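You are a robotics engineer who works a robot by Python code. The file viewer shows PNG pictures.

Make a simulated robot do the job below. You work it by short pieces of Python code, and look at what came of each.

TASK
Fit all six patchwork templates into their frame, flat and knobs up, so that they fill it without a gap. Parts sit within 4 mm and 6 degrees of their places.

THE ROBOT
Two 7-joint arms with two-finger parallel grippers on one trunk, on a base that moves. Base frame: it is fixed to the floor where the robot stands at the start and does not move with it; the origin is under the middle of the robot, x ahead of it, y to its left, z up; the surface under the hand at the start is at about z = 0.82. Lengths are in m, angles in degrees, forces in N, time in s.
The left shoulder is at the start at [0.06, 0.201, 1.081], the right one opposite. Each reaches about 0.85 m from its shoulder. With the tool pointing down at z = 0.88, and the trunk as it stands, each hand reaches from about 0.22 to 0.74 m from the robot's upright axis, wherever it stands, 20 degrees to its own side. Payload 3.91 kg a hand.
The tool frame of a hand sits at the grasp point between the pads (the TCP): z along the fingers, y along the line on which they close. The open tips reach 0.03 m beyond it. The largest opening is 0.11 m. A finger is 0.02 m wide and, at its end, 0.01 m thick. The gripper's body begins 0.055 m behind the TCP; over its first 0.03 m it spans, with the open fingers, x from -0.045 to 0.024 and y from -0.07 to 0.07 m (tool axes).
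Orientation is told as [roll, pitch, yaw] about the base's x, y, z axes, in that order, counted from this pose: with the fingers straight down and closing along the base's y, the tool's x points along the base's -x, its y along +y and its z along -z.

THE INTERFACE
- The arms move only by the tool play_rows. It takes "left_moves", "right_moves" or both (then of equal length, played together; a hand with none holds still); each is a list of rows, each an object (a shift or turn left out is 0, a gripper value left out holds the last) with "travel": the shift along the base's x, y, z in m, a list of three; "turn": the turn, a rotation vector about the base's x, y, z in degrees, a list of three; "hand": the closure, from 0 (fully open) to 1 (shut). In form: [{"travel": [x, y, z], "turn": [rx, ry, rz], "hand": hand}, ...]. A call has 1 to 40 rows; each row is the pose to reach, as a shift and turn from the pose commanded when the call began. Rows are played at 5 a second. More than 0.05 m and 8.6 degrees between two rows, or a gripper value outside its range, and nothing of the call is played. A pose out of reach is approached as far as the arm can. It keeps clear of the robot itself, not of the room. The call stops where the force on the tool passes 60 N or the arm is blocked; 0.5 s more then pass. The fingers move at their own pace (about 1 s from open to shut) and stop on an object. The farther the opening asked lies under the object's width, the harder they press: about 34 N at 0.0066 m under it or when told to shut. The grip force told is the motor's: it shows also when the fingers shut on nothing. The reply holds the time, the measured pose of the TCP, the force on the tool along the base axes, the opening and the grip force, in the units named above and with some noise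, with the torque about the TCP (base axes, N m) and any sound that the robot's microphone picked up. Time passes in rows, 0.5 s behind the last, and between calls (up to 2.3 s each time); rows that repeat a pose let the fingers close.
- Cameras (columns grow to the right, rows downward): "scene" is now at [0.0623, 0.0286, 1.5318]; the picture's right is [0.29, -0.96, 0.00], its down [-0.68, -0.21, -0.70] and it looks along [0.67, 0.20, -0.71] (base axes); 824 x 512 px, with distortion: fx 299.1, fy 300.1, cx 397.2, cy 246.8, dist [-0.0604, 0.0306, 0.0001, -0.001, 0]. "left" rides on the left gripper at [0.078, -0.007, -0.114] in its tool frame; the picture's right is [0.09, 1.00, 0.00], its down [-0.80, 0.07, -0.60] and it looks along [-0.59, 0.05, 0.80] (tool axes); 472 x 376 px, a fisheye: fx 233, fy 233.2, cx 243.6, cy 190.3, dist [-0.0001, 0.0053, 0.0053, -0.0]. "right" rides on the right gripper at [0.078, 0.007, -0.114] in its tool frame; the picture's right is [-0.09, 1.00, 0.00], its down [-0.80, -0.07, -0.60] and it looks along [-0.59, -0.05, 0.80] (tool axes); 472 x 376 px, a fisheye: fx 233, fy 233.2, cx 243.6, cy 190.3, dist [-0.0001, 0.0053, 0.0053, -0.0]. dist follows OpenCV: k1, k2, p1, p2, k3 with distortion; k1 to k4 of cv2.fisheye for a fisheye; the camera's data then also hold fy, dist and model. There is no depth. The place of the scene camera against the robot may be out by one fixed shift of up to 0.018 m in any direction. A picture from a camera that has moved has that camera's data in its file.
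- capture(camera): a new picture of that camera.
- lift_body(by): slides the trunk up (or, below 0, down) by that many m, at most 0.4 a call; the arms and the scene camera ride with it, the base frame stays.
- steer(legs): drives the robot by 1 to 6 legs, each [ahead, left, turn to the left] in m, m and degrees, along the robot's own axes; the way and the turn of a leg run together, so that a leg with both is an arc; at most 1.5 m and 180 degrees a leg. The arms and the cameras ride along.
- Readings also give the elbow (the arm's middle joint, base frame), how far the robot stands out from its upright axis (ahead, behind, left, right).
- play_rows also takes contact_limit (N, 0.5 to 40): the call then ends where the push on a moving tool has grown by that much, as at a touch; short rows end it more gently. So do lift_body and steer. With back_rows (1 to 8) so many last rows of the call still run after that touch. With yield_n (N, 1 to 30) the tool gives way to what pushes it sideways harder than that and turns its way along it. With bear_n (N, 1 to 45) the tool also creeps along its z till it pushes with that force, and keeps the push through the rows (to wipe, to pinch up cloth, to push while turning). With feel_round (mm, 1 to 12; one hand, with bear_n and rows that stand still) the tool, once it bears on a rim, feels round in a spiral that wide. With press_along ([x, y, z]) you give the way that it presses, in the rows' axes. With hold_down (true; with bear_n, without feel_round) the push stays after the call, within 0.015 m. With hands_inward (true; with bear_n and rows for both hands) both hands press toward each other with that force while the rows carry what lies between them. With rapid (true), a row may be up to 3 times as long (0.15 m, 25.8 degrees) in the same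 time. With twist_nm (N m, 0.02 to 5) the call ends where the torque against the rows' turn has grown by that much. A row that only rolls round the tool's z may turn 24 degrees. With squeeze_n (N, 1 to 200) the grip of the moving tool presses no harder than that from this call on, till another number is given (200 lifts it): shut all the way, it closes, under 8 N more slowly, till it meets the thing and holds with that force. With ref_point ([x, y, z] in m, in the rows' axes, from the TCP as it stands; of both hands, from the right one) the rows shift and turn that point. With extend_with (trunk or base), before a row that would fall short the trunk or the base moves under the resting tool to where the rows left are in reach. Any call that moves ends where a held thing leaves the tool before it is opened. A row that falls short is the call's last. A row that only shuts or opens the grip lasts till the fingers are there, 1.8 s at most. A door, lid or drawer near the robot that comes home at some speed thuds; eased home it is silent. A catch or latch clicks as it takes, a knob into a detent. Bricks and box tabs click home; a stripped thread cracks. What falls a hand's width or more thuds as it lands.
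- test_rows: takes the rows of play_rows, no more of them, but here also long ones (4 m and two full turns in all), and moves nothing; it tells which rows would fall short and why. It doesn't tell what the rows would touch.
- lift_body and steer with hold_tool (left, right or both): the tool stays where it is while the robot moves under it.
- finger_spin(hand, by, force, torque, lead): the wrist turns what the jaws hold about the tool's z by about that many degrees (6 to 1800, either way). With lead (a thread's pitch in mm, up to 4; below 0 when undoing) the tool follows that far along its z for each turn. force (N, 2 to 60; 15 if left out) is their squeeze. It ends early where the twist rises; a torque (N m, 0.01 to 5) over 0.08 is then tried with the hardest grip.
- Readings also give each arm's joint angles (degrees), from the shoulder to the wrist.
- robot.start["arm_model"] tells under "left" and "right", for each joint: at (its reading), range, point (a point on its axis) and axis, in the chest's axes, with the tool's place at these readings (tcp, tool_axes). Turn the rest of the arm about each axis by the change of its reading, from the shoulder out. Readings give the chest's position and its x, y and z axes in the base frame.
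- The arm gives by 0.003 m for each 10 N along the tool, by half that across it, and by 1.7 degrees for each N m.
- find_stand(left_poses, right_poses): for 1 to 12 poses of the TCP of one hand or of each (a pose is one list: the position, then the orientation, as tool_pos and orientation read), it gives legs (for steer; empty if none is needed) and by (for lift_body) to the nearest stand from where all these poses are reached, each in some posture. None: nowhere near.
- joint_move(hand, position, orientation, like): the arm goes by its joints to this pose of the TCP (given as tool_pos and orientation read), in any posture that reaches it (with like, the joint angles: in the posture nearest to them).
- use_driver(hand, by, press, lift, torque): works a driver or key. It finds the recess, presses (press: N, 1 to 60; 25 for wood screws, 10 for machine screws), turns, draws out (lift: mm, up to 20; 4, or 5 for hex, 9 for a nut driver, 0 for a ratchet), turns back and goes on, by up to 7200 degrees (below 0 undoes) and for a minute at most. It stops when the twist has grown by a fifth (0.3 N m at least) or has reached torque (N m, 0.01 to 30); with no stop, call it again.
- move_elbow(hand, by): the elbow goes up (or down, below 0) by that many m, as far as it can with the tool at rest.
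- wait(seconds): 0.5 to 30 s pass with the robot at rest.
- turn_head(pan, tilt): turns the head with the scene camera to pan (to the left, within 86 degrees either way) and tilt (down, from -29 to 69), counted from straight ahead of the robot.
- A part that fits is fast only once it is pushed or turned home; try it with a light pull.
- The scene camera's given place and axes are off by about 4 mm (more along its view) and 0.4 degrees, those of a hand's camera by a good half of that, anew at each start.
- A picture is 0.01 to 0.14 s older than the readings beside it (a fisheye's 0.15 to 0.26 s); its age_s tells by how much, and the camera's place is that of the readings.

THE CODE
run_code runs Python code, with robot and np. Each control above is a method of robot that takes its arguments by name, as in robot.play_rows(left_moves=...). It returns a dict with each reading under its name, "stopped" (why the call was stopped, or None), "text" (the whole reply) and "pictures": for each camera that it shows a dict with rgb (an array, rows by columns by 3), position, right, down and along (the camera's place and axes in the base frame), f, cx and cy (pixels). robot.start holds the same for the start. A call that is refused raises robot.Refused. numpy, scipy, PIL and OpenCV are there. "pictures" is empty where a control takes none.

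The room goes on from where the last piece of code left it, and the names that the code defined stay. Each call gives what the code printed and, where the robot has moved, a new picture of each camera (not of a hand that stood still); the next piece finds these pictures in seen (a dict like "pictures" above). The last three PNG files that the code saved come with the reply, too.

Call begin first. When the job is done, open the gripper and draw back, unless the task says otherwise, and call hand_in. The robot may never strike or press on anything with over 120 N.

Request:
begin()

```text
The code runs in /workdir/runs/start0.
clock: 0.0
left_tool_pos: [0.3281, 0.3551, 1.0835]
left_orientation: [0.0, 0.2, -0.1]
left_force: [-0.1, -0.1, 0.3]
left_moment: [0.02, 0.02, 0.03]
left_opening: 0.1101
left_grasp_force: 0.0
left_joint angles: [15.2, -3.7, 0.0, 110.4, -20.7, 69.1, -8.5]
left_elbow: [0.0407, 0.3096, 1.3965]
right_tool_pos: [0.4416, -0.0582, 1.0986]
right_orientation: [0.0, 0.1, 0.0]
right_force: [-0.7, 0.5, -0.6]
right_moment: [0.01, 0.01, 0.01]
right_opening: 0.1099
right_grasp_force: 0.1
right_joint angles: [-40.6, 28.0, -16.3, 89.1, -10.9, 72.9, 29.5]
right_elbow: [0.1808, -0.2072, 1.3995]
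trunk travel left (down, up): [-0.525, 0.065]
robot x, y, heading: [-0.0013, 0.0018, 0.2]
stands out: [0.493, 0.287, 0.426, 0.298]
chest position: [0.0022, 0.0006, 1.0807]
chest axes: [[1.0, 0.0, -0.0013], [0.0, 1.0, -0.0007], [0.0013, 0.0007, 1.0]]
head pan, tilt: [17.0, 45.5]
at 0 s; pictures: scene, right, left
```

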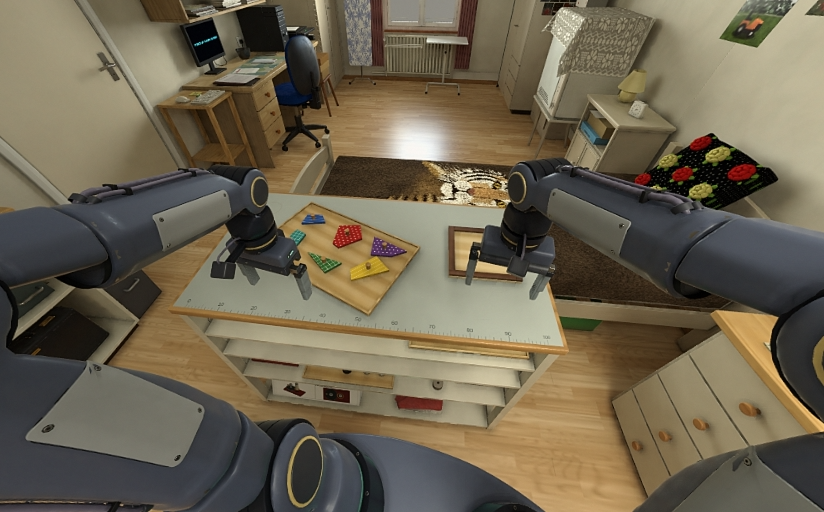

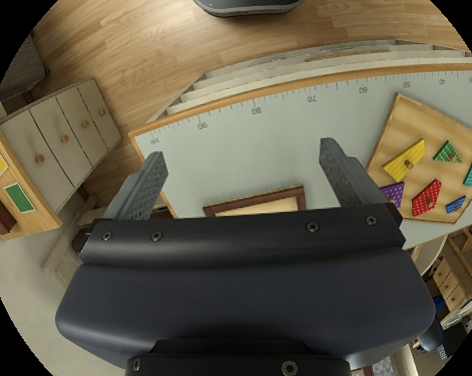

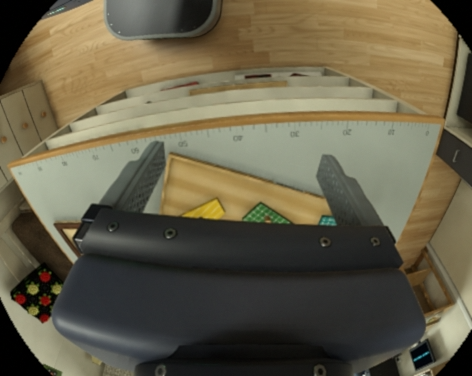

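```python
import cv2, json
from PIL import Image
print(robot.start.keys())
for k,v in robot.start['pictures'].items():
    print(k,{a:(b if a!='rgb' else b.shape) for a,b in v.items()})
print(robot.start['arm_model'])
def save(name,img,crop=None,s=3):
    if crop is not None:
        x0,y0,x1,y1=crop; img=img[y0:y1,x0:x1]
    img=cv2.resize(img,None,fx=s,fy=s,interpolation=cv2.INTER_CUBIC)
    Image.fromarray(img).save(name)
save('a.png',robot.start['pictures']['scene']['rgb'],(240,170,600,360),4)
```

```text
dict_keys(['stopped', 'text', 'clock', 'left_tool_pos', 'left_orientation', 'left_force', 'left_moment', 'left_opening', 'left_grasp_force', 'left_joint angles', 'left_elbow', 'right_tool_pos', 'right_orientation', 'right_force', 'right_moment', 'right_opening', 'right_grasp_force', 'right_joint angles', 'right_elbow', 'trunk travel left (down, up)', 'robot x, y, heading', 'stands out', 'chest position', 'chest axes', 'head pan, tilt', 'pictures', 'arm_model'])
scene {'position': array([0.0623, 0.0286, 1.5318]), 'right': array([ 2.925e-01, -9.563e-01,  3.000e-04]), 'down': array([-0.6832, -0.2091, -0.6997]), 'along': array([ 0.6691,  0.2044, -0.7145]), 'f': 299.1, 'cx': 397.2, 'cy': 246.8, 'fy': 300.1, 'dist': array([-0.0604,  0.0306,  0.0001, -0.001 ,  0.    ]), 'model': 'radial', 'age_s': 0.048, 'rgb': (512, 824, 3)}
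right {'position': array([ 0.3627, -0.052 ,  1.2133]), 'right': array([ 0.0864,  0.9962, -0.001 ]), 'down': array([ 0.8014, -0.0689,  0.5941]), 'along': array([ 0.5918, -0.0522, -0.8044]), 'f': 233.0, 'cx': 243.6, 'cy': 190.3, 'fy': 233.2, 'dist': array([-0.0001,  0.0053,  0.0053, -0.    ]), 'model': 'fisheye', 'age_s': 0.191, 'rgb': (376, 472, 3)}
left {'position': array([0.2505, 0.3485, 1.1963]), 'right': array([-0.0861,  0.9963, -0.0014]), 'down': array([0.8025, 0.0702, 0.5927]), 'along': array([ 0.5905,  0.0498, -0.8055]), 'f': 233.0, 'cx': 243.6, 'cy': 190.3, 'fy': 233.2, 'dist': array([-0.0001,  0.0053,  0.0053, -0.    ]), 'model': 'fisheye', 'age_s': 0.166, 'rgb': (376, 472, 3)}
{'left': {'at': [15.24, -3.75, -0.03, 110.45, -20.73, 69.1, -8.53], 'range': [[-129.0, 129.0], [-84.0, 118.0], [-147.0, 147.0], [2.0, 152.0], [-164.0, 164.0], [-115.0, 115.0], [-172.0, 172.0]], 'point': [[0.0588, 0.1456, -0.1508], [0.0586, 0.2007, 0.0004], [0.052, 0.2337, 0.0961], [0.0368, 0.3106, 0.3193], [0.1291, 0.3245, 0.2839], [0.3253, 0.354, 0.2085], [0.3254, 0.354, 0.1385]], 'axis': [[-0.0012, 0.3423, 0.9396], [-0.2625, 0.9065, -0.3306], [0.0643, -0.3254, -0.9434], [-0.2631, 0.9064, -0.3306], [-0.9245, -0.1388, 0.3551], [-0.1484, 0.9889, 0.0003], [-0.0017, -0.0006, 1.0]], 'slides': [False, False, False, False, False, False, False], 'tcp': [0.3256, 0.3541, 0.0035], 'tool_axes': [[-1.0, -0.0001, -0.0017], [-0.0001, 1.0, 0.0006], [0.0017, 0.0006, -1.0]]}, 'right': {'at': [-40.59, 28.02, -16.34, 89.14, -10.93, 72.91, 29.54], 'range': [[-129.0, 129.0], [-84.0, 118.0], [-147.0, 147.0], [2.0, 152.0], [-164.0, 164.0], [-115.0, 115.0], [-172.0, 172.0]], 'point': [[0.0588, -0.1469, -0.151], [0.0586, -0.2021, 0.0002], [0.0946, -0.2038, 0.0949], [0.1787, -0.2076, 0.316], [0.2618, -0.1605, 0.2869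], [0.4383, -0.0605, 0.2248], [0.4384, -0.0604, 0.1548]], 'axis': [[0.0012, 0.3435, -0.9392], [-0.651, 0.7131, 0.26], [0.3555, -0.0161, 0.9345], [-0.436, 0.8815, 0.1811], [0.832, 0.4716, -0.2923], [-0.4931, 0.87, -0.0001], [0.0016, 0.0007, -1.0]], 'slides': [False, False, False, False, False, False, False], 'tcp': [0.4387, -0.0603, 0.0198], 'tool_axes': [[-1.0, -0.0001, -0.0016], [-0.0001, 1.0, 0.0007], [0.0016, 0.0007, -1.0]]}}
at 0 s; pictures: a.png
```

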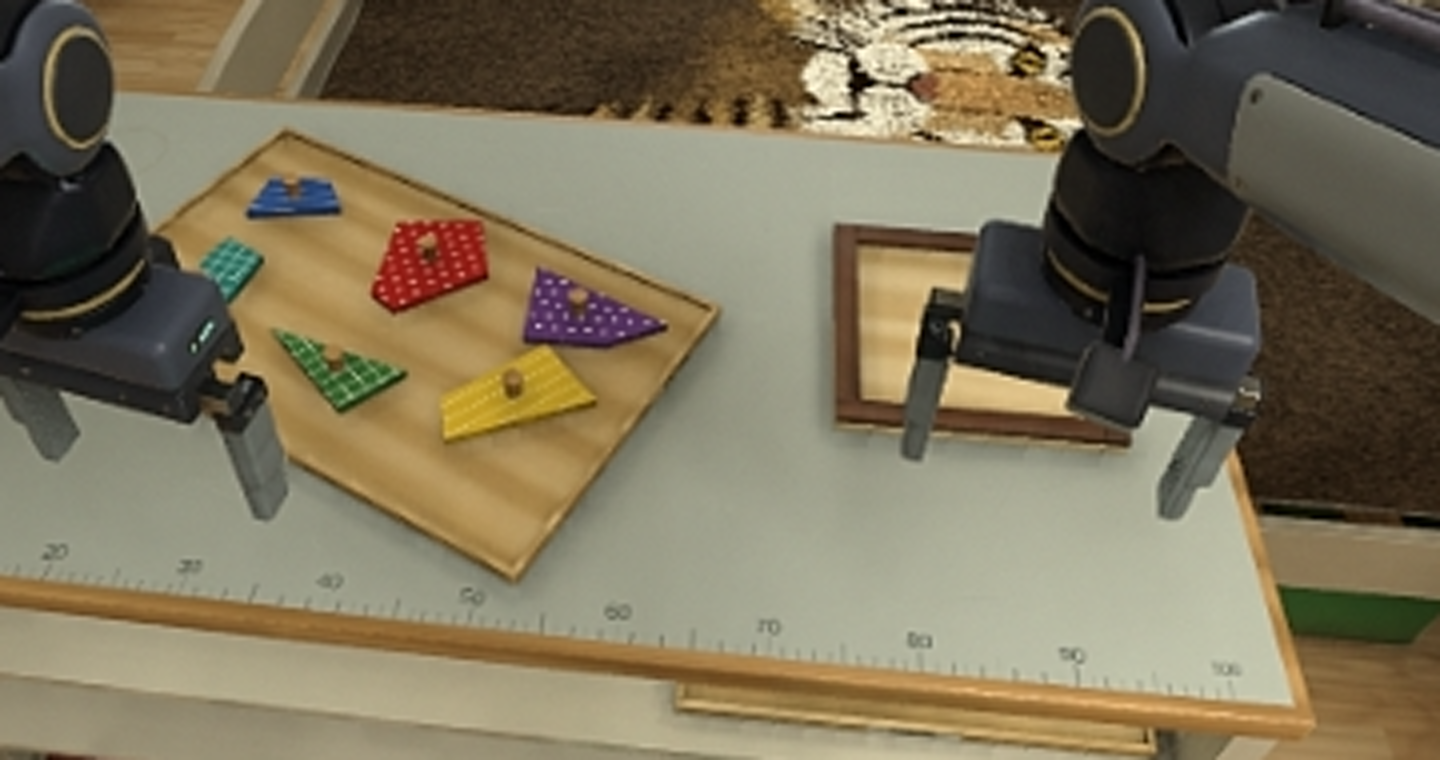

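```python
from scipy.spatial.transform import Rotation as Rot
def proj(c,P):
    P=np.asarray(P,float); d=P-np.array(c['position'])
    x=d@np.array(c['right']); y=d@np.array(c['down']); z=d@np.array(c['along'])
    k=c['dist']
    if c['model']=='fisheye':
        r=np.sqrt(x*x+y*y)+1e-12; th=np.arctan2(r,z)
        td=th*(1+k[0]*th**2+k[1]*th**4+k[2]*th**6+k[3]*th**8)
        u=x/r*td; v=y/r*td
    else:
        z=np.maximum(z,1e-3)
        a=x/z;b=y/z;r2=a*a+b*b
        rad=1+k[0]*r2+k[1]*r2**2+k[4]*r2**3
        u=a*rad+2*k[2]*a*b+k[3]*(r2+2*a*a); v=b*rad+k[2]*(r2+2*b*b)+2*k[3]*a*b
    return np.stack([c['f']*u+c['cx'],c['fy']*v+c['cy']],-1)
def ray(c,uv):
    uv=np.asarray(uv,float).reshape(-1,1,2)
    K=np.array([[c['f'],0,c['cx']],[0,c['fy'],c['cy']],[0,0,1]])
    if c['model']=='fisheye':
        n=cv2.fisheye.undistortPoints(uv,K,np.array(c['dist'],float))
    else:
        n=cv2.undistortPoints(uv,K,np.array(c['dist'],float))
    n=n.reshape(-1,2)
    d=n[:,:1]*np.array(c['right'])+n[:,1:]*np.array(c['down'])+np.array(c['along'])
    return d/np.linalg.norm(d,axis=1,keepdims=True)
def unproj(c,uv,z):
    d=ray(c,uv); p=np.array(c['position'])
    return p+d*((z-p[2])/d[:,2:3])
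def ortho(c,xr,yr,z,res=0.0005,interp=cv2.INTER_CUBIC):
    # image: up = +x, left = +y
    xs=np.arange(xr[1],xr[0],-res); ys=np.arange(yr[1],yr[0],-res)
    X,Y=np.meshgrid(xs,ys,indexing='ij')
    uv=proj(c,np.stack([X,Y,np.full_like(X,z)],-1)).astype(np.float32)
    return cv2.remap(c['rgb'],uv[...,0],uv[...,1],interp)
def grid(img,xr,yr,res,step=0.05):
    img=img.copy()
    for x in np.arange(np.ceil(xr[0]/step)*step,xr[1],step):
        r=int(round((xr[1]-x)/res)); cv2.line(img,(0,r),(12,r),(255,0,0),1); cv2.putText(img,'%.2f'%x,(14,r+4),0,0.4,(255,0,0),1)
        for y in np.arange(np.ceil(yr[0]/step)*step,yr[1],step):
            cc=int(round((yr[1]-y)/res)); cv2.drawMarker(img,(cc,r),(255,0,255),cv2.MARKER_CROSS,5,1)
    for y in np.arange(np.ceil(yr[0]/step)*step,yr[1],step):
        cc=int(round((yr[1]-y)/res)); cv2.line(img,(cc,0),(cc,12),(255,0,0),1); cv2.putText(img,'%.2f'%y,(cc-15,24),0,0.4,(255,0,0),1)
    return img
S0=robot.start['pictures']['scene']
xr=(0.25,0.95);yr=(-0.3,0.8)
Image.fromarray(grid(ortho(S0,xr,yr,0.82,0.0008),xr,yr,0.0008)).save('a.png')
```

```text
at 0 s; pictures: a.png
```

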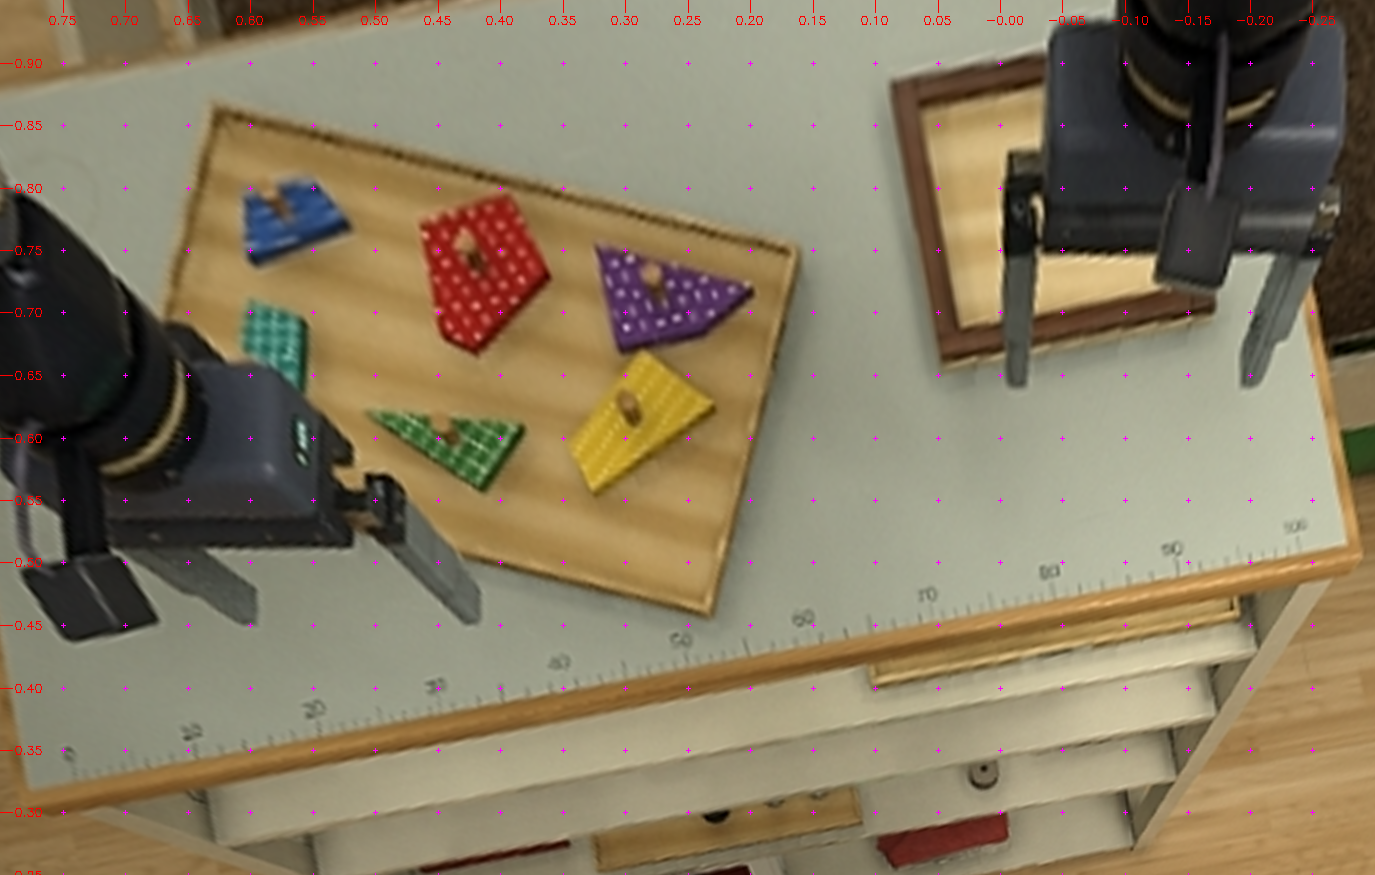

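```python
L0=robot.start['pictures']['left'];R0=robot.start['pictures']['right']
print(unproj(S0,[[487,428],[262,400]],0.0))
print(unproj(S0,[[568,352],[171,311]],0.82))
for z in [0.1,0.2,0.3]:
    print(z,unproj(L0,[[165,40],[108,25],[220,10]],z),unproj(R0,[[250,16]],z))
save('a.png',L0['rgb'],None,3)
save('b.png',R0['rgb'],None,3)
```

```text
[[ 0.51278584 -0.26380687  0.        ]
 [ 0.31480521  0.78984984  0.        ]]
[[ 0.50114499 -0.28837954  0.82      ]
 [ 0.30225774  0.76605278  0.82      ]]
0.1 [[ 0.24612369 -0.00983775  0.1       ]
 [ 0.14145418 -0.30794526  0.1       ]
 [ 0.10664777  0.23277474  0.1       ]] [[ 0.24300749 -0.01476756  0.1       ]]
0.2 [[ 0.24652288  0.02284836  0.2       ]
 [ 0.15140089 -0.24806701  0.2       ]
 [ 0.11976938  0.24333072  0.2       ]] [[ 0.25375863 -0.01811189  0.2       ]]
0.3 [[ 0.24692207  0.05553446  0.3       ]
 [ 0.16134761 -0.18818876  0.3       ]
 [ 0.13289099  0.25388671  0.3       ]] [[ 0.26450978 -0.02145622  0.3       ]]
at 0 s; pictures: a.png, b.png
```

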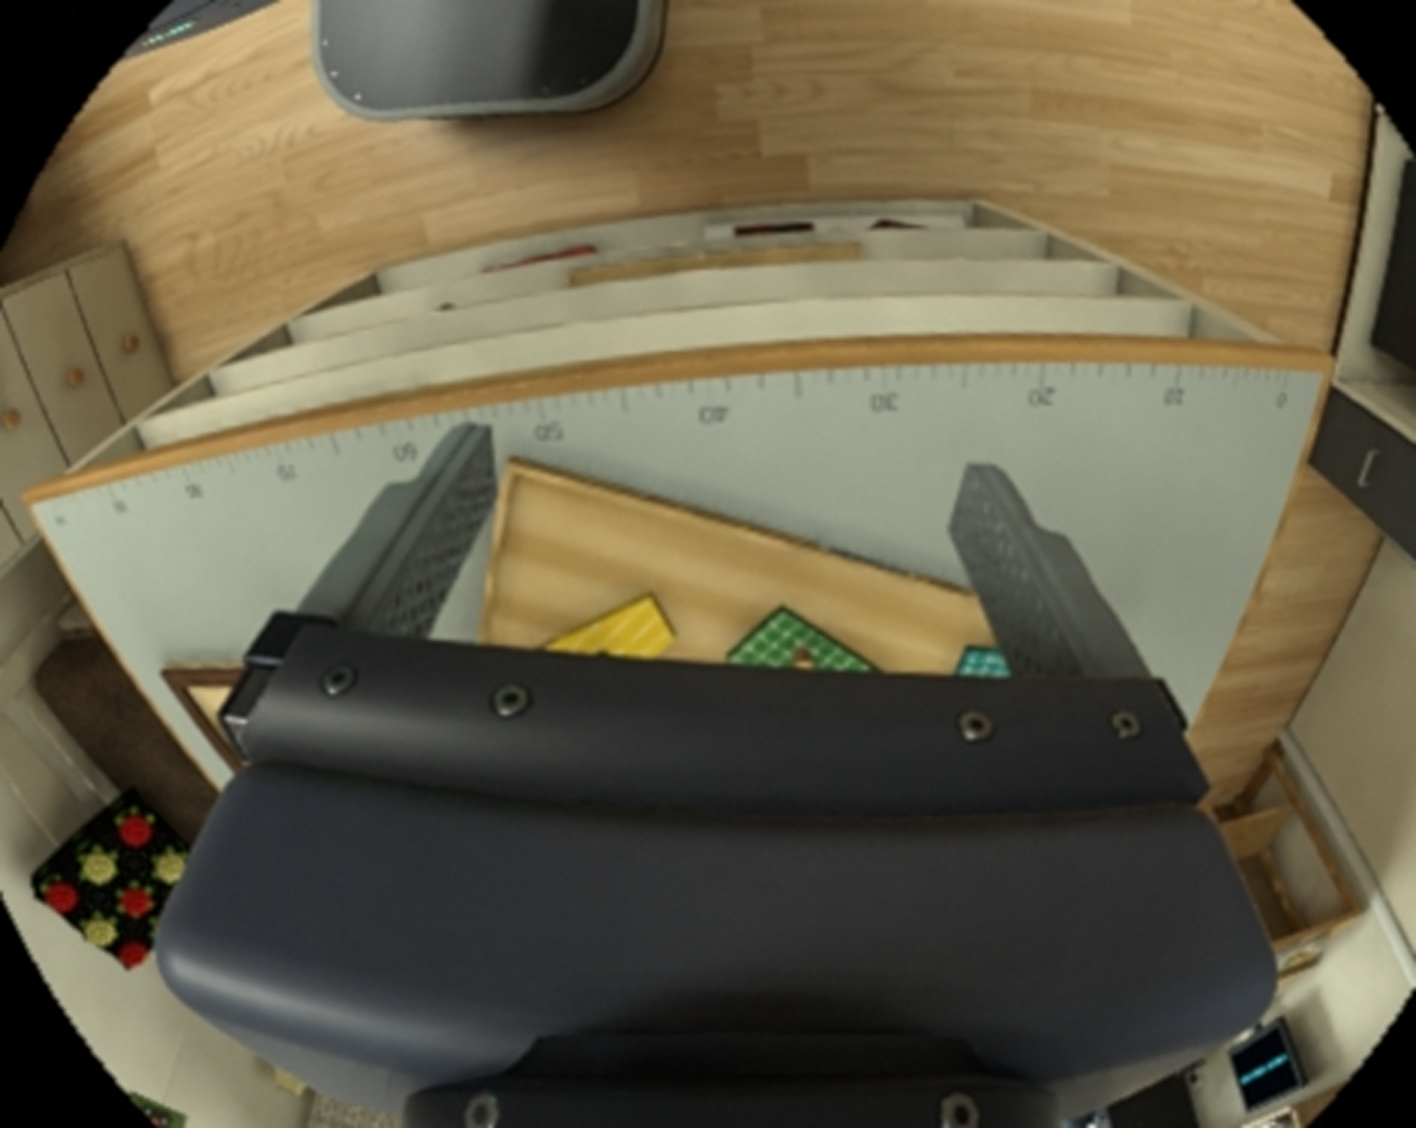

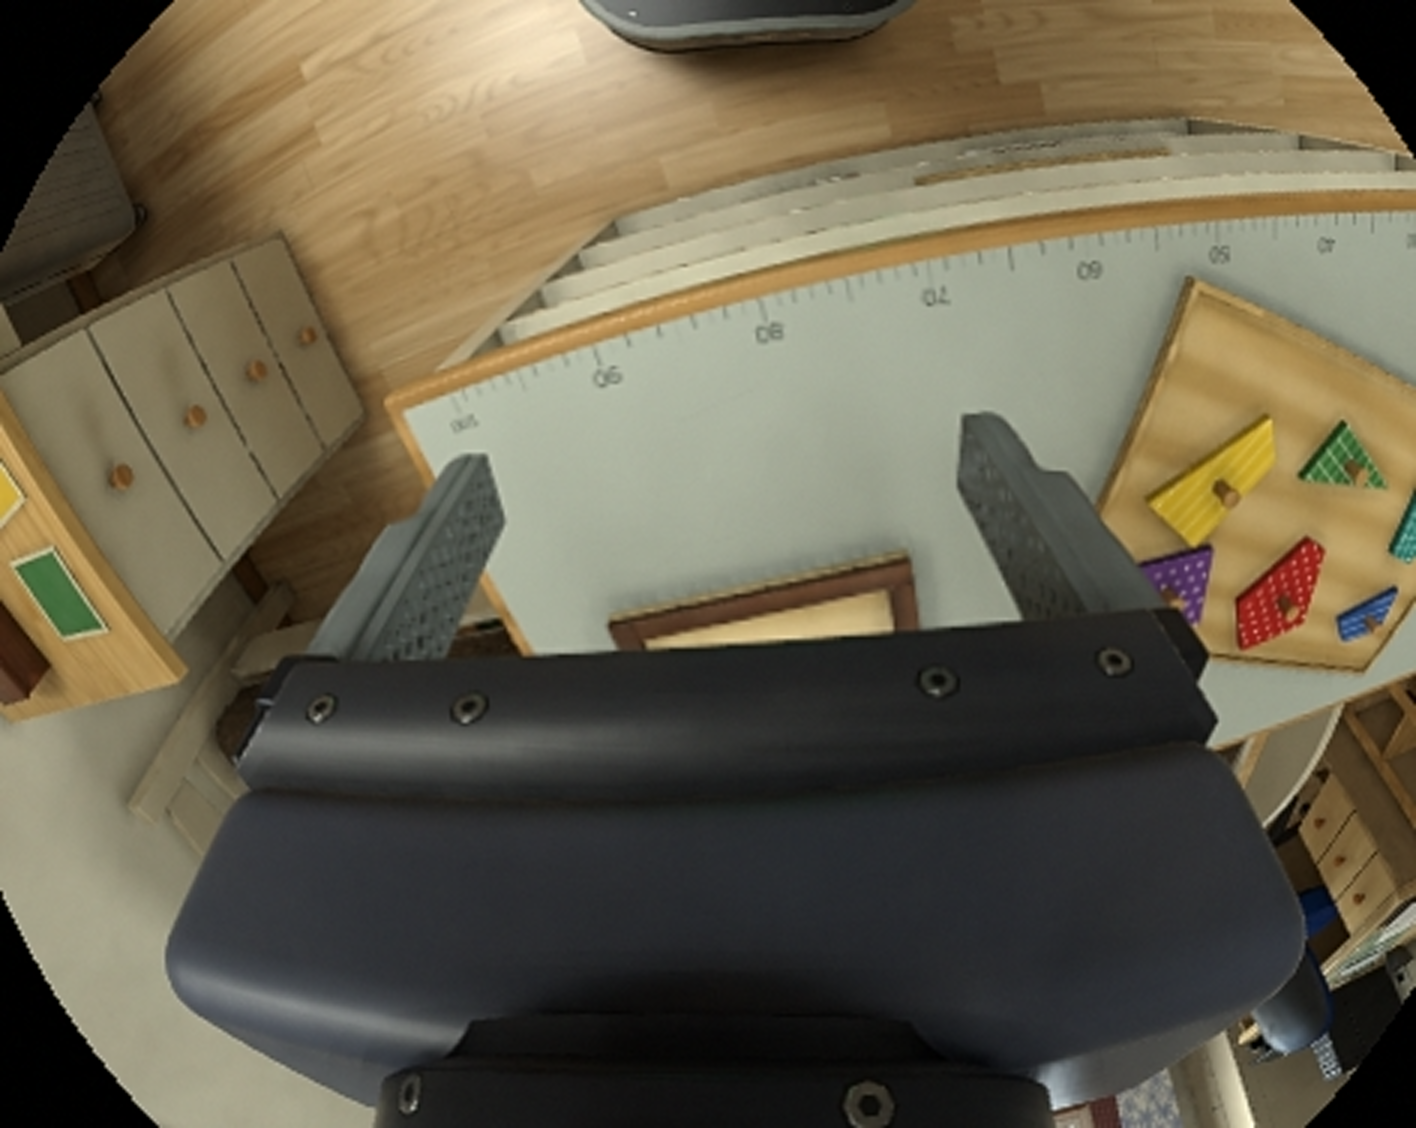

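```python
xr=(-0.3,1.2);yr=(-1.1,1.5)
Image.fromarray(grid(ortho(S0,xr,yr,0.0,0.002),xr,yr,0.002,0.2)).save('a.png')
xr=(0,0.6);yr=(-0.5,0.5)
Image.fromarray(grid(ortho(L0,xr,yr,0.24,0.001),xr,yr,0.001,0.05)).save('b.png')
P=[[0.76,0.56,0.87,0,0,0],[0.82,-0.12,0.87,0,0,0],[0.84,0.0,0.87,0,0,0]]
print(robot.find_stand(right_poses=P)['text'])
print(robot.find_stand(left_poses=P)['text'])
```

```text
legs: [[0.075, 0.225, 0.0], [0.0, 0.0, 60.0]]
by: 0.0
legs: None
by: None
at 0 s; pictures: scene, a.png, b.png
```

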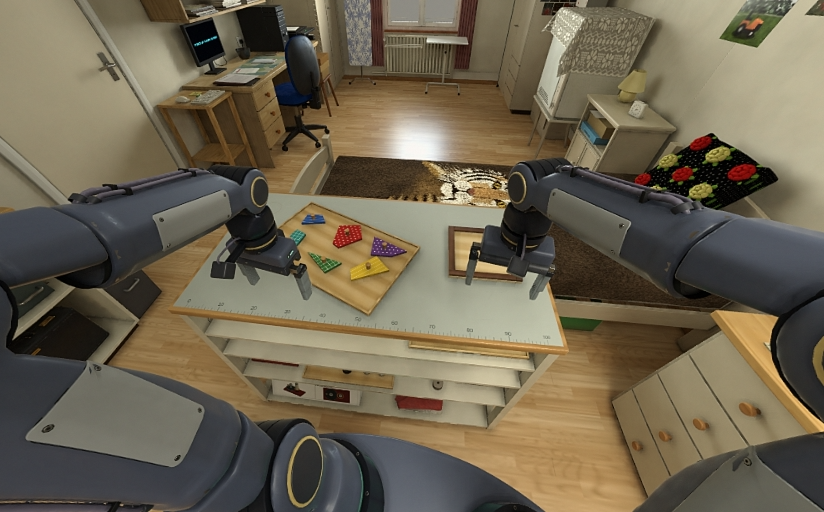

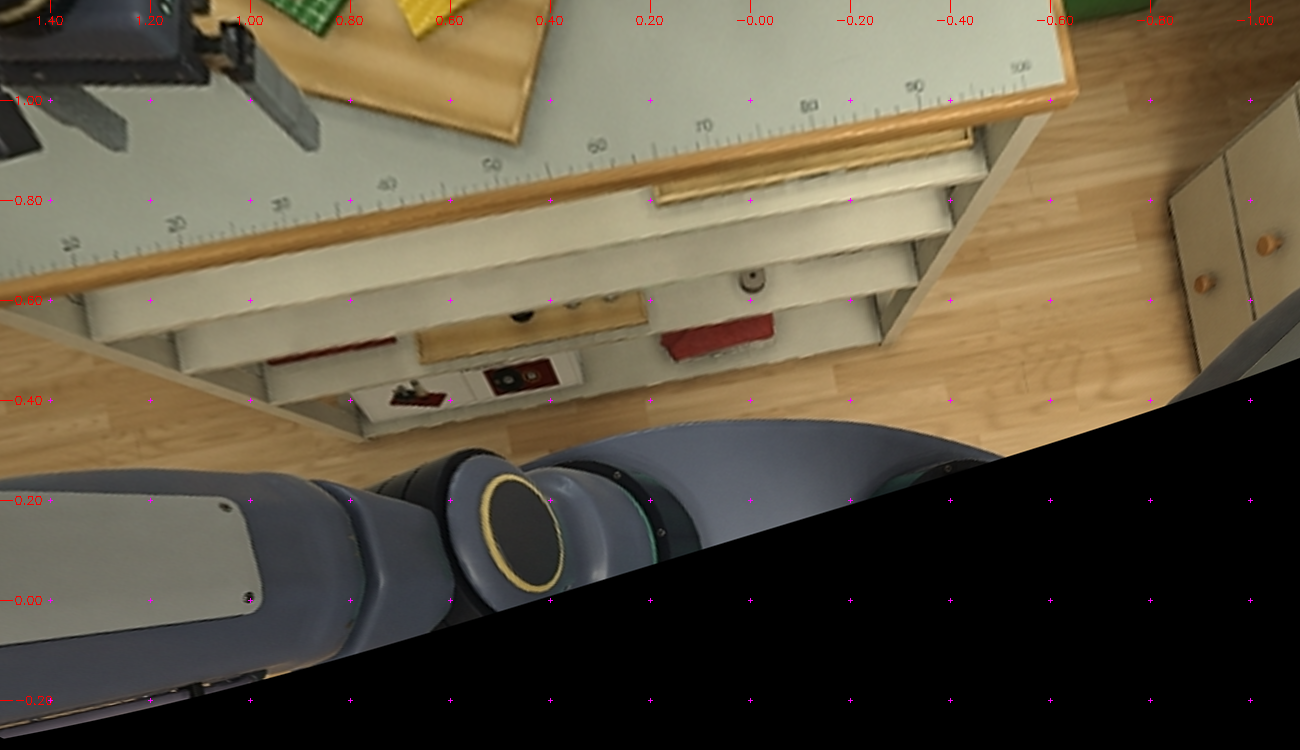

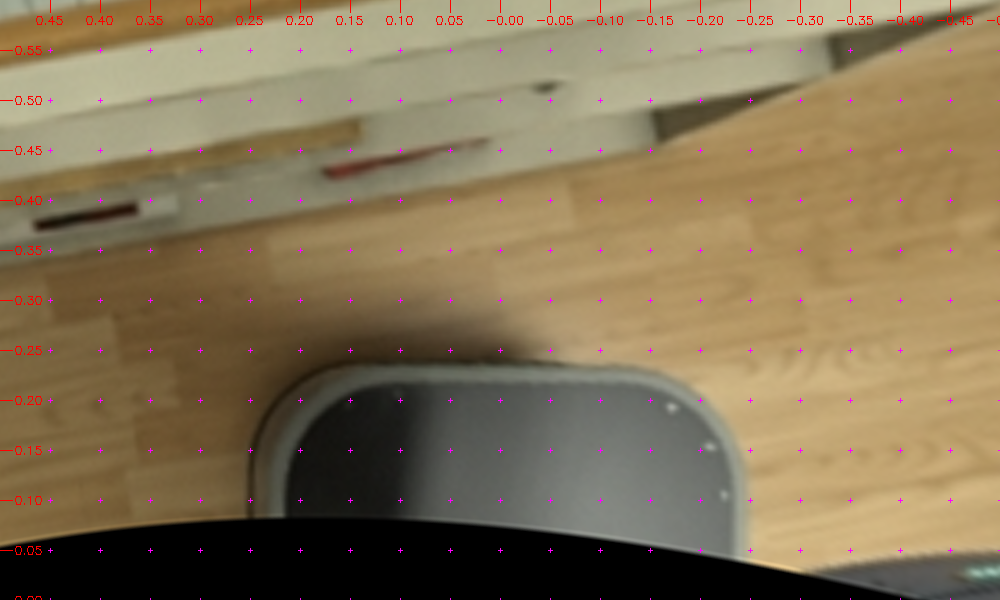

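```python
r=robot.turn_head(pan=85,tilt=50)
print(r['text'])
print(unproj(S0,[[130,332],[105,365]],0.0))
```

```text
clock: 1.8
left_tool_pos: [0.3282, 0.3556, 1.0837]
left_orientation: [-0.1, 0.2, -0.1]
left_force: [0.2, 1.3, 0.1]
left_moment: [-0.01, 0.01, -0.03]
left_opening: 0.1101
left_grasp_force: 0.2
left_joint angles: [15.3, -3.7, -0.1, 110.3, -20.7, 69.2, -8.6]
left_elbow: [0.0407, 0.3096, 1.3965]
right_tool_pos: [0.4414, -0.0584, 1.0984]
right_orientation: [-0.1, 0.1, 0.0]
right_force: [0.4, 0.3, 0.0]
right_moment: [0.01, -0.01, 0.03]
right_opening: 0.1099
right_grasp_force: 0.0
right_joint angles: [-40.6, 28.0, -16.3, 89.2, -10.9, 72.9, 29.5]
right_elbow: [0.1808, -0.2072, 1.3995]
trunk travel left (down, up): [-0.525, 0.065]
robot x, y, heading: [-0.0013, 0.0018, 0.2]
stands out: [0.493, 0.287, 0.426, 0.298]
chest position: [0.0022, 0.0007, 1.0807]
chest axes: [[1.0, 0.0, -0.0013], [0.0, 1.0, -0.0007], [0.0013, 0.0007, 1.0]]
head pan, tilt: [85.0, 49.9]
[[0.3975751  1.73065194 0.        ]
 [0.21498543 1.6842262  0.        ]]
at 2 s; pictures: scene
```

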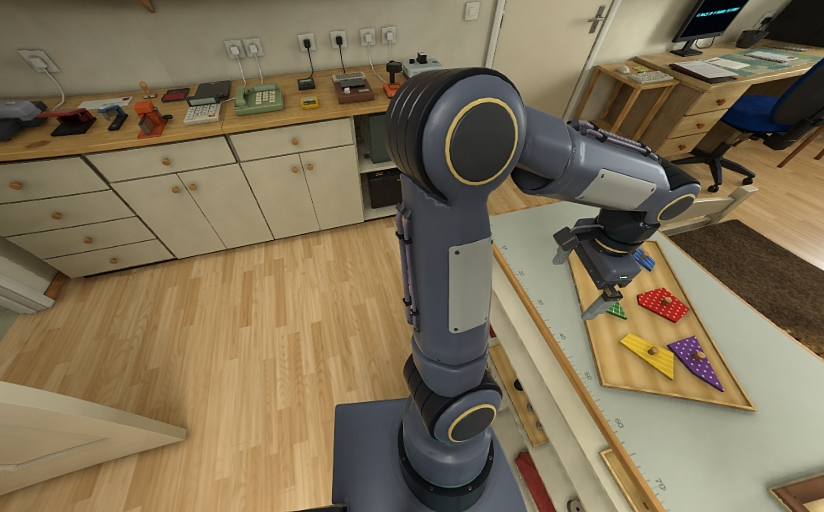

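```python
S=seen['scene']
print(unproj(S,[[186,437],[0,495],[364,222],[335,405]],0.0))
print(unproj(S,[[335,405],[333,500]],0.9))
```

```text
[[-0.93643692  0.35702406  0.        ]
 [-1.54855443  0.25710246  0.        ]
 [-0.12574702  1.617558    0.        ]
 [-0.28263987  0.43450277  0.        ]]
[[-0.12773701  0.23128104  0.9       ]
 [-0.12530743  0.08924937  0.9       ]]
at 2 s; pictures: none, as the robot has not moved
```

```python
r=robot.steer(legs=[[0.075,0.225,0],[0,0,60]])
r=robot.turn_head(pan=-50,tilt=48)
print(r['text'])
```

```text
clock: 8.7
left_tool_pos: [-0.0637, 0.6898, 1.0827]
left_orientation: [-0.1, 0.1, 59.4]
left_force: [-0.3, 1.3, 0.6]
left_moment: [0.0, -0.01, -0.01]
left_opening: 0.1101
left_grasp_force: 0.0
left_joint angles: [15.2, -3.7, 0.0, 110.4, -20.7, 69.2, -8.6]
left_elbow: [-0.1739, 0.4186, 1.399]
right_tool_pos: [0.351, 0.5768, 1.0991]
right_orientation: [-0.2, 0.0, 59.4]
right_force: [0.7, 0.5, -0.4]
right_moment: [-0.01, 0.0, 0.02]
right_opening: 0.1099
right_grasp_force: 0.0
right_joint angles: [-40.6, 28.1, -16.3, 89.1, -10.9, 73.0, 29.5]
right_elbow: [0.3448, 0.2804, 1.3959]
trunk travel left (down, up): [-0.525, 0.065]
robot x, y, heading: [0.0769, 0.2246, 59.3]
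stands out: [0.493, 0.287, 0.426, 0.298]
chest position: [0.0743, 0.2272, 1.0804]
chest axes: [[0.5093, 0.8606, -0.0013], [-0.8606, 0.5093, -0.0007], [0.0001, 0.0015, 1.0]]
head pan, tilt: [-50.0, 47.9]
at 9 s; pictures: scene, right, left
```

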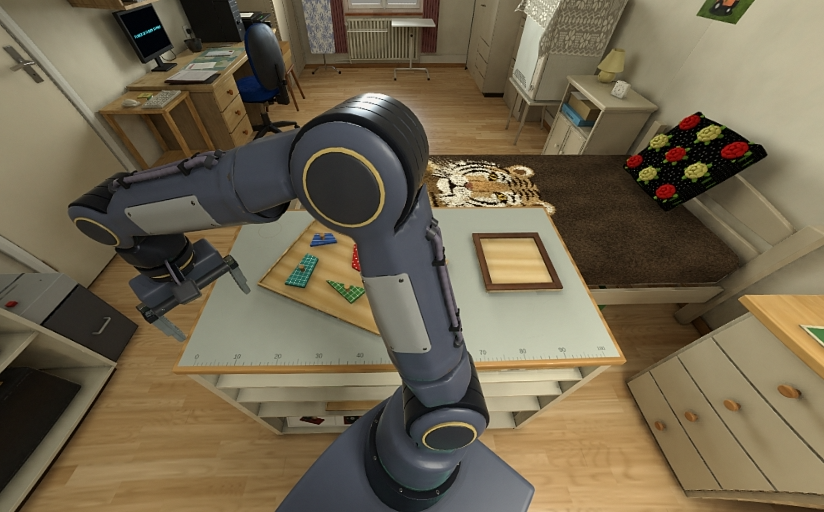

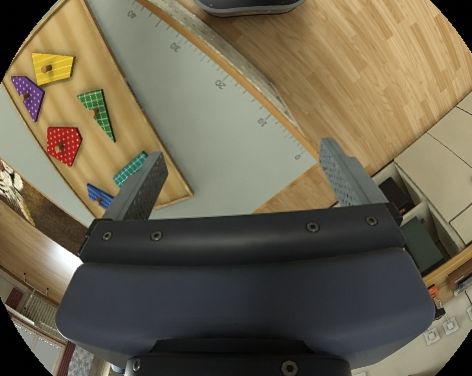

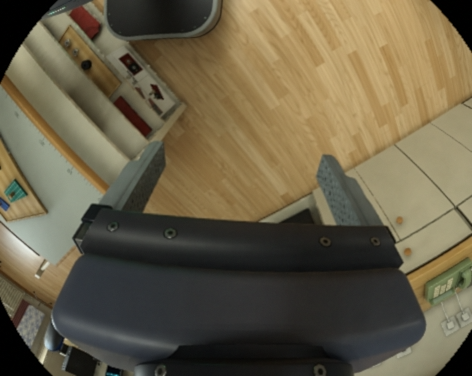

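```python
S1=seen['scene']
D0=np.diag([-1.,1,-1])
def Rof(o): return Rot.from_euler('xyz',o,degrees=True).as_matrix()@D0
last=r
def st():
    return np.array(last['right_tool_pos']),np.array(last['right_orientation'])
def brief(r):
    print('t',r['clock'],'pos',r['right_tool_pos'],'ori',r['right_orientation'],'F',r['right_force'],'M',r['right_moment'],'open',r['right_opening'],'g',r['right_grasp_force'],'q',r['right_joint angles'],'stop',r['stopped'])
    ex=[l for l in r['text'].split('\n') if not l.startswith(('clock','left_','right_','trunk','robot x','stands','chest','head pan'))]
    if ex: print('   ',ex)
def mkrows(dp,rv,step=0.03,astep=7,hand=None,hold=1):
    dp=np.array(dp,float);rv=np.array(rv,float)
    n=int(max(1,np.ceil(np.linalg.norm(dp)/step),np.ceil(np.linalg.norm(rv)/astep)))
    rows=[]
    for i in list(range(1,n+1))+[n]*hold:
        d={'travel':(dp*i/n).tolist(),'turn':(rv*i/n).tolist()}
        if hand is not None: d['hand']=hand
        rows.append(d)
    return rows
def delta(pos,ori):
    p,o=st()
    rv=Rot.from_matrix(Rof(ori)@Rof(o).T).as_rotvec(degrees=True)
    return np.array(pos)-p,rv
def rel(dp=(0,0,0),rv=(0,0,0),step=0.03,astep=7,hand=None,hold=1,v=True,**kw):
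    global last
    last=robot.play_rows(right_moves=mkrows(dp,rv,step,astep,hand,hold),**kw)
    if v or last['stopped']: brief(last)
    return last
def goto(pos,ori,**kw):
    if np.isscalar(ori): ori=[0,0,ori]
    dp,rv=delta(pos,ori)
    return rel(dp,rv,**kw)
dp,rv=delta([0.68,0.42,1.06],[0,0,10])
print(robot.test_rows(right_moves=mkrows(dp,rv))['text'])
r=goto([0.68,0.42,1.06],10)
```

```text
every row is in reach
t 12.4 pos [0.6803, 0.4191, 1.0607] ori [0.1, 0.3, 10.0] F [0.6, -0.2, -0.2] M [0.02, 0.01, -0.02] open 0.1099 g 0.0 q [-4.0, 25.8, -34.2, 78.5, -3.8, 70.7, 24.1] stop None
    ["right joints allow a turn about the tool's z of: [190.0, -210.0]"]
at 12 s; pictures: scene, right
```

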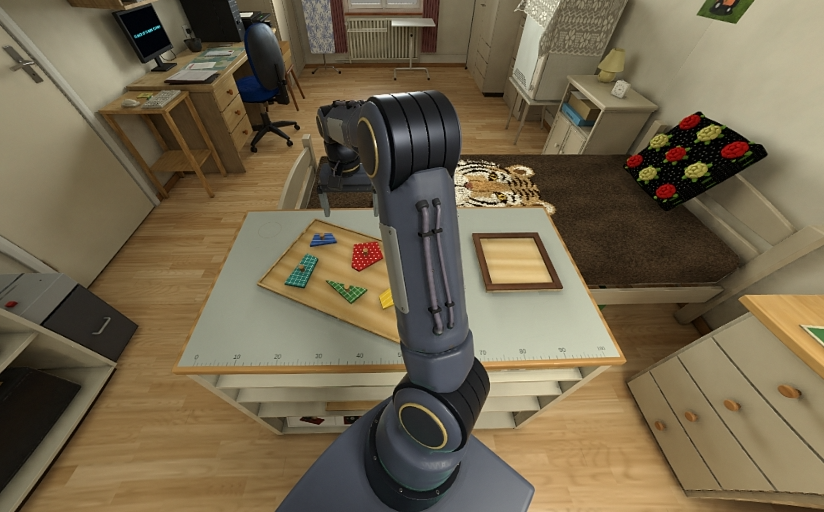

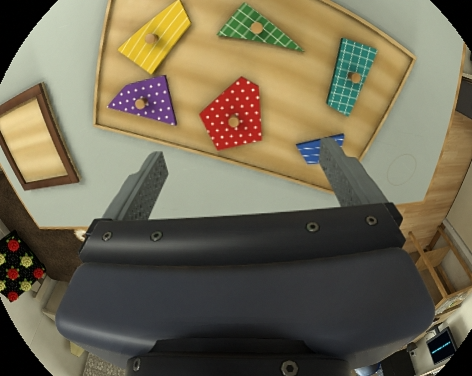

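```python
VIEWS=[]
def snap(tag='',n=1):
    global last
    out=[]
    for i in range(n):
        r=robot.capture(camera='right')
        c=dict(r['pictures']['right']); c['tag']=tag
        c['tp']=r.get('right_tool_pos'); c['to']=r.get('right_orientation')
        out.append(c)
    return r,out
r,o=snap()
print(r['text']); print({a:b for a,b in o[0].items() if a!='rgb'})
xr=(0.5,0.85);yr=(0.15,0.68)
Image.fromarray(grid(ortho(o[0],xr,yr,0.835,0.0004),xr,yr,0.0004,0.05)).save('a.png')
```

```text
taken
{'position': array([0.6026, 0.4131, 1.1749]), 'right': array([-0.083 ,  0.9966,  0.0022]), 'down': array([0.8031, 0.0656, 0.5922]), 'along': array([ 0.5901,  0.0509, -0.8058]), 'f': 233.0, 'cx': 243.6, 'cy': 190.3, 'fy': 233.2, 'dist': array([-0.0001,  0.0053,  0.0053, -0.    ]), 'model': 'fisheye', 'age_s': 0.204, 'tag': '', 'tp': None, 'to': None}
at 12 s; pictures: a.png
```

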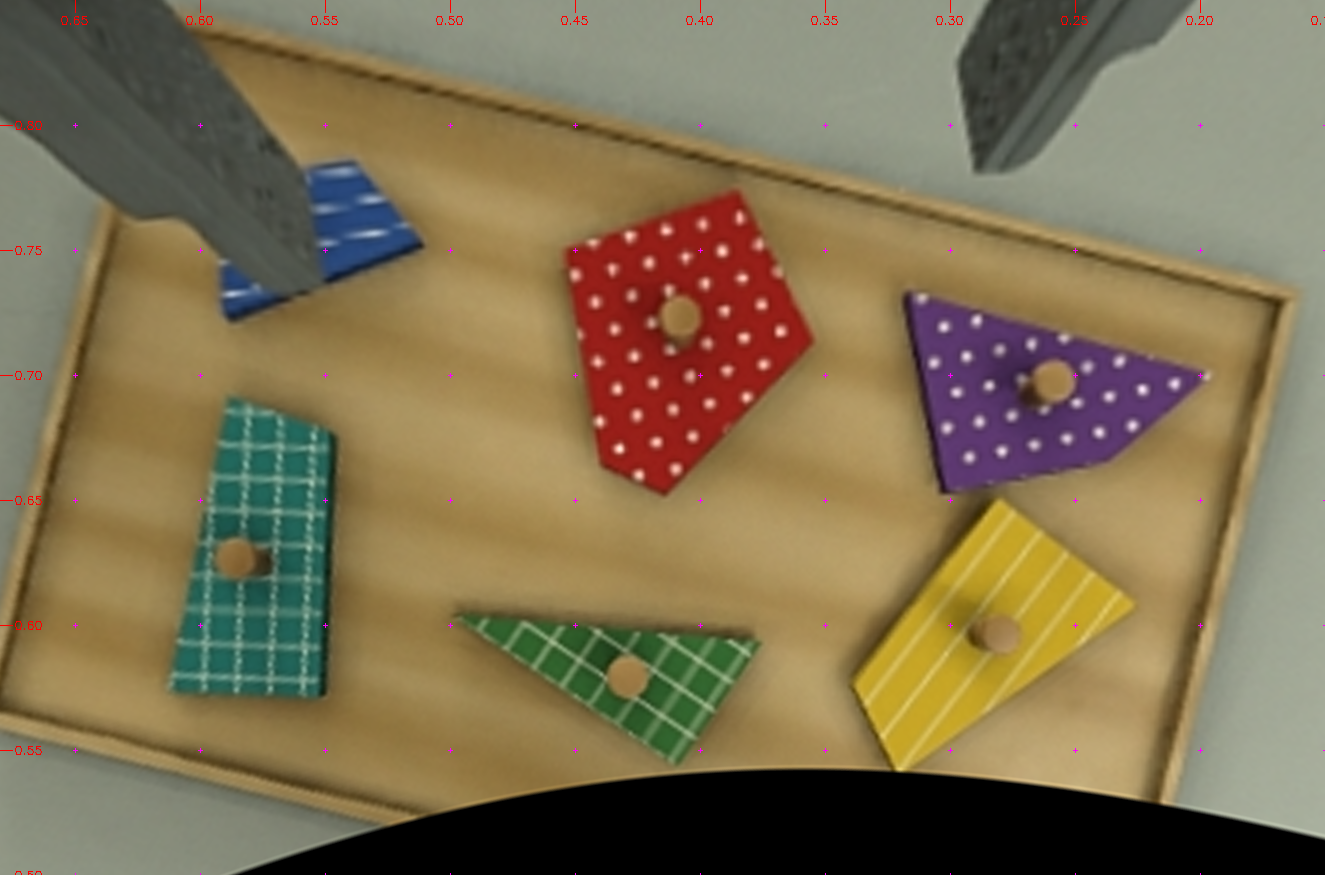

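```python
K0={'green':(0.58,0.43),'yellow':(0.597,0.285),'purple':(0.693,0.267),'red':(0.717,0.409),'teal':(0.626,0.577),'blue':(0.76,0.56)}
def view(tag,n=2):
    global last
    ps=[];os_=[];cs=[]
    for i in range(n):
        last=robot.wait(seconds=0.5)
        ps.append(last['right_tool_pos']);os_.append(last['right_orientation'])
        cs.append(dict(robot.capture(camera='right')['pictures']['right']))
    c=dict(cs[-1]); c['tag']=tag
    c['rgb']=np.mean([k['rgb'].astype(np.float32) for k in cs],0).round().astype(np.uint8)
    for k in ['position','right','down','along']: c[k]=np.mean([x[k] for x in cs],0)
    c['tp']=np.mean(ps,0); c['tR']=Rot.from_matrix([Rof(o) for o in os_]).mean().as_matrix()
    c['q']=last['right_joint angles']; c['all']=[(x['position'],x['along']) for x in cs]; c['ps']=ps; c['os']=os_
    c['open']=last['right_opening']
    VIEWS.append(c); return c
def reach(pos,yaw):
    dp,rv=delta(pos,[0,0,yaw] if np.isscalar(yaw) else yaw)
    return robot.test_rows(right_moves=mkrows(dp,rv,0.05,8.5,hold=0))['text']
def lookpos(xy,yaw,z,back=0.03):
    a=np.radians(yaw); return [xy[0]+back*np.cos(a),xy[1]+back*np.sin(a),z]
c=view('ov',3); print(c['all'],c['ps'],c['os'])
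for k,xy in K0.items():
    print(k,reach(lookpos(xy,10,0.94),10),'|',reach([xy[0],xy[1],0.865],10))
```

```text
[(array([0.6027, 0.413 , 1.1749]), array([ 0.5901,  0.0507, -0.8058])), (array([0.6027, 0.413 , 1.1749]), array([ 0.5901,  0.0507, -0.8058])), (array([0.6027, 0.413 , 1.1749]), array([ 0.5901,  0.0507, -0.8058]))] [[0.6804, 0.419, 1.0608], [0.6804, 0.419, 1.0608], [0.6804, 0.419, 1.0608]] [[0.1, 0.3, 10.0], [0.1, 0.3, 10.0], [0.1, 0.3, 10.0]]
green every row is in reach | every row is in reach
yellow every row is in reach | every row is in reach
purple every row is in reach | every row is in reach
red every row is in reach | every row is in reach
teal every row is in reach | every row is in reach
blue every row is in reach | every row is in reach
at 14 s; pictures: scene
```

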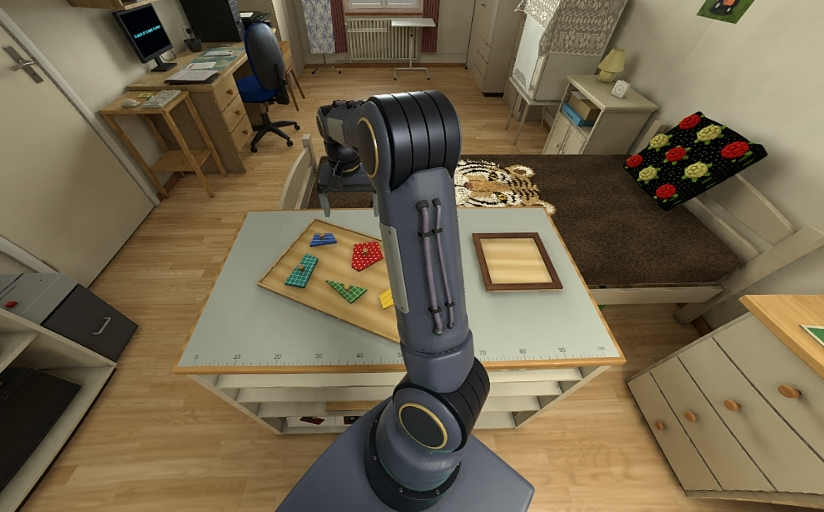

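```python
for k in ['red','blue','teal','green','yellow','purple']:
    goto(lookpos(K0[k],10,0.94),10,step=0.035)
    view(k)
def mosaic(imgs,nc):
    h=max(i.shape[0] for i in imgs);w=max(i.shape[1] for i in imgs)
    nr=(len(imgs)+nc-1)//nc
    M=np.zeros((nr*h,nc*w,3),np.uint8)
    for j,i in enumerate(imgs):
        M[(j//nc)*h:(j//nc)*h+i.shape[0],(j%nc)*w:(j%nc)*w+i.shape[1]]=i
    return M
Image.fromarray(mosaic([v['rgb'][:230] for v in VIEWS[1:]],3)).save('a.png')
```

```text
t 15.3 pos [0.7464, 0.4144, 0.9377] ori [-0.1, 0.0, 9.9] F [0.3, 0.0, -0.5] M [0.0, -0.01, -0.01] open 0.1099 g 0.0 q [11.4, 41.7, -30.4, 71.9, 3.4, 59.2, 15.0] stop None
    ["right joints allow a turn about the tool's z of: [180.0, -210.0]"]
t 17.8 pos [0.7898, 0.5637, 0.9432] ori [-0.1, 0.0, 9.9] F [-0.4, -0.1, -0.7] M [0.0, 0.01, 0.0] open 0.1099 g 0.0 q [15.3, 69.9, -26.7, 16.1, 6.6, 87.8, 26.4] stop None
    ["right joints allow a turn about the tool's z of: [150.0, -200.0]"]
t 20.3 pos [0.656, 0.5842, 0.9384] ori [0.3, -0.2, 10.4] F [0.6, 0.4, 0.2] M [-0.03, 0.02, -0.03] open 0.1099 g 0.0 q [-5.8, 53.0, -30.7, 62.8, 5.2, 63.2, 34.0] stop None
    ["right joints allow a turn about the tool's z of: [160.0, -230.0]"]
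t 23.5 pos [0.6082, 0.4332, 0.9395] ori [-0.1, -0.2, 10.0] F [0.3, 0.5, 0.9] M [0.0, -0.02, -0.01] open 0.1099 g 0.1 q [-9.3, 32.1, -35.9, 99.5, -1.0, 45.9, 29.1] stop None
    ["right joints allow a turn about the tool's z of: [190.0, -230.0]"]
t 26.1 pos [0.6278, 0.2898, 0.9395] ori [0.1, 0.3, 10.0] F [0.0, 0.1, -0.8] M [-0.02, -0.02, 0.04] open 0.1099 g 0.1 q [4.1, 19.3, -39.6, 110.4, -4.2, 41.5, 11.6] stop None
    ["right joints allow a turn about the tool's z of: [220.0, -200.0]"]
t 28.6 pos [0.7227, 0.2732, 0.9412] ori [-0.2, -0.2, 10.0] F [0.0, 0.3, -0.6] M [0.02, 0.01, 0.05] open 0.1099 g 0.1 q [17.6, 28.1, -35.6, 90.9, 3.3, 50.2, -0.1] stop None
    ["right joints allow a turn about the tool's z of: [210.0, -190.0]"]
at 30 s; pictures: scene, right, a.png
```

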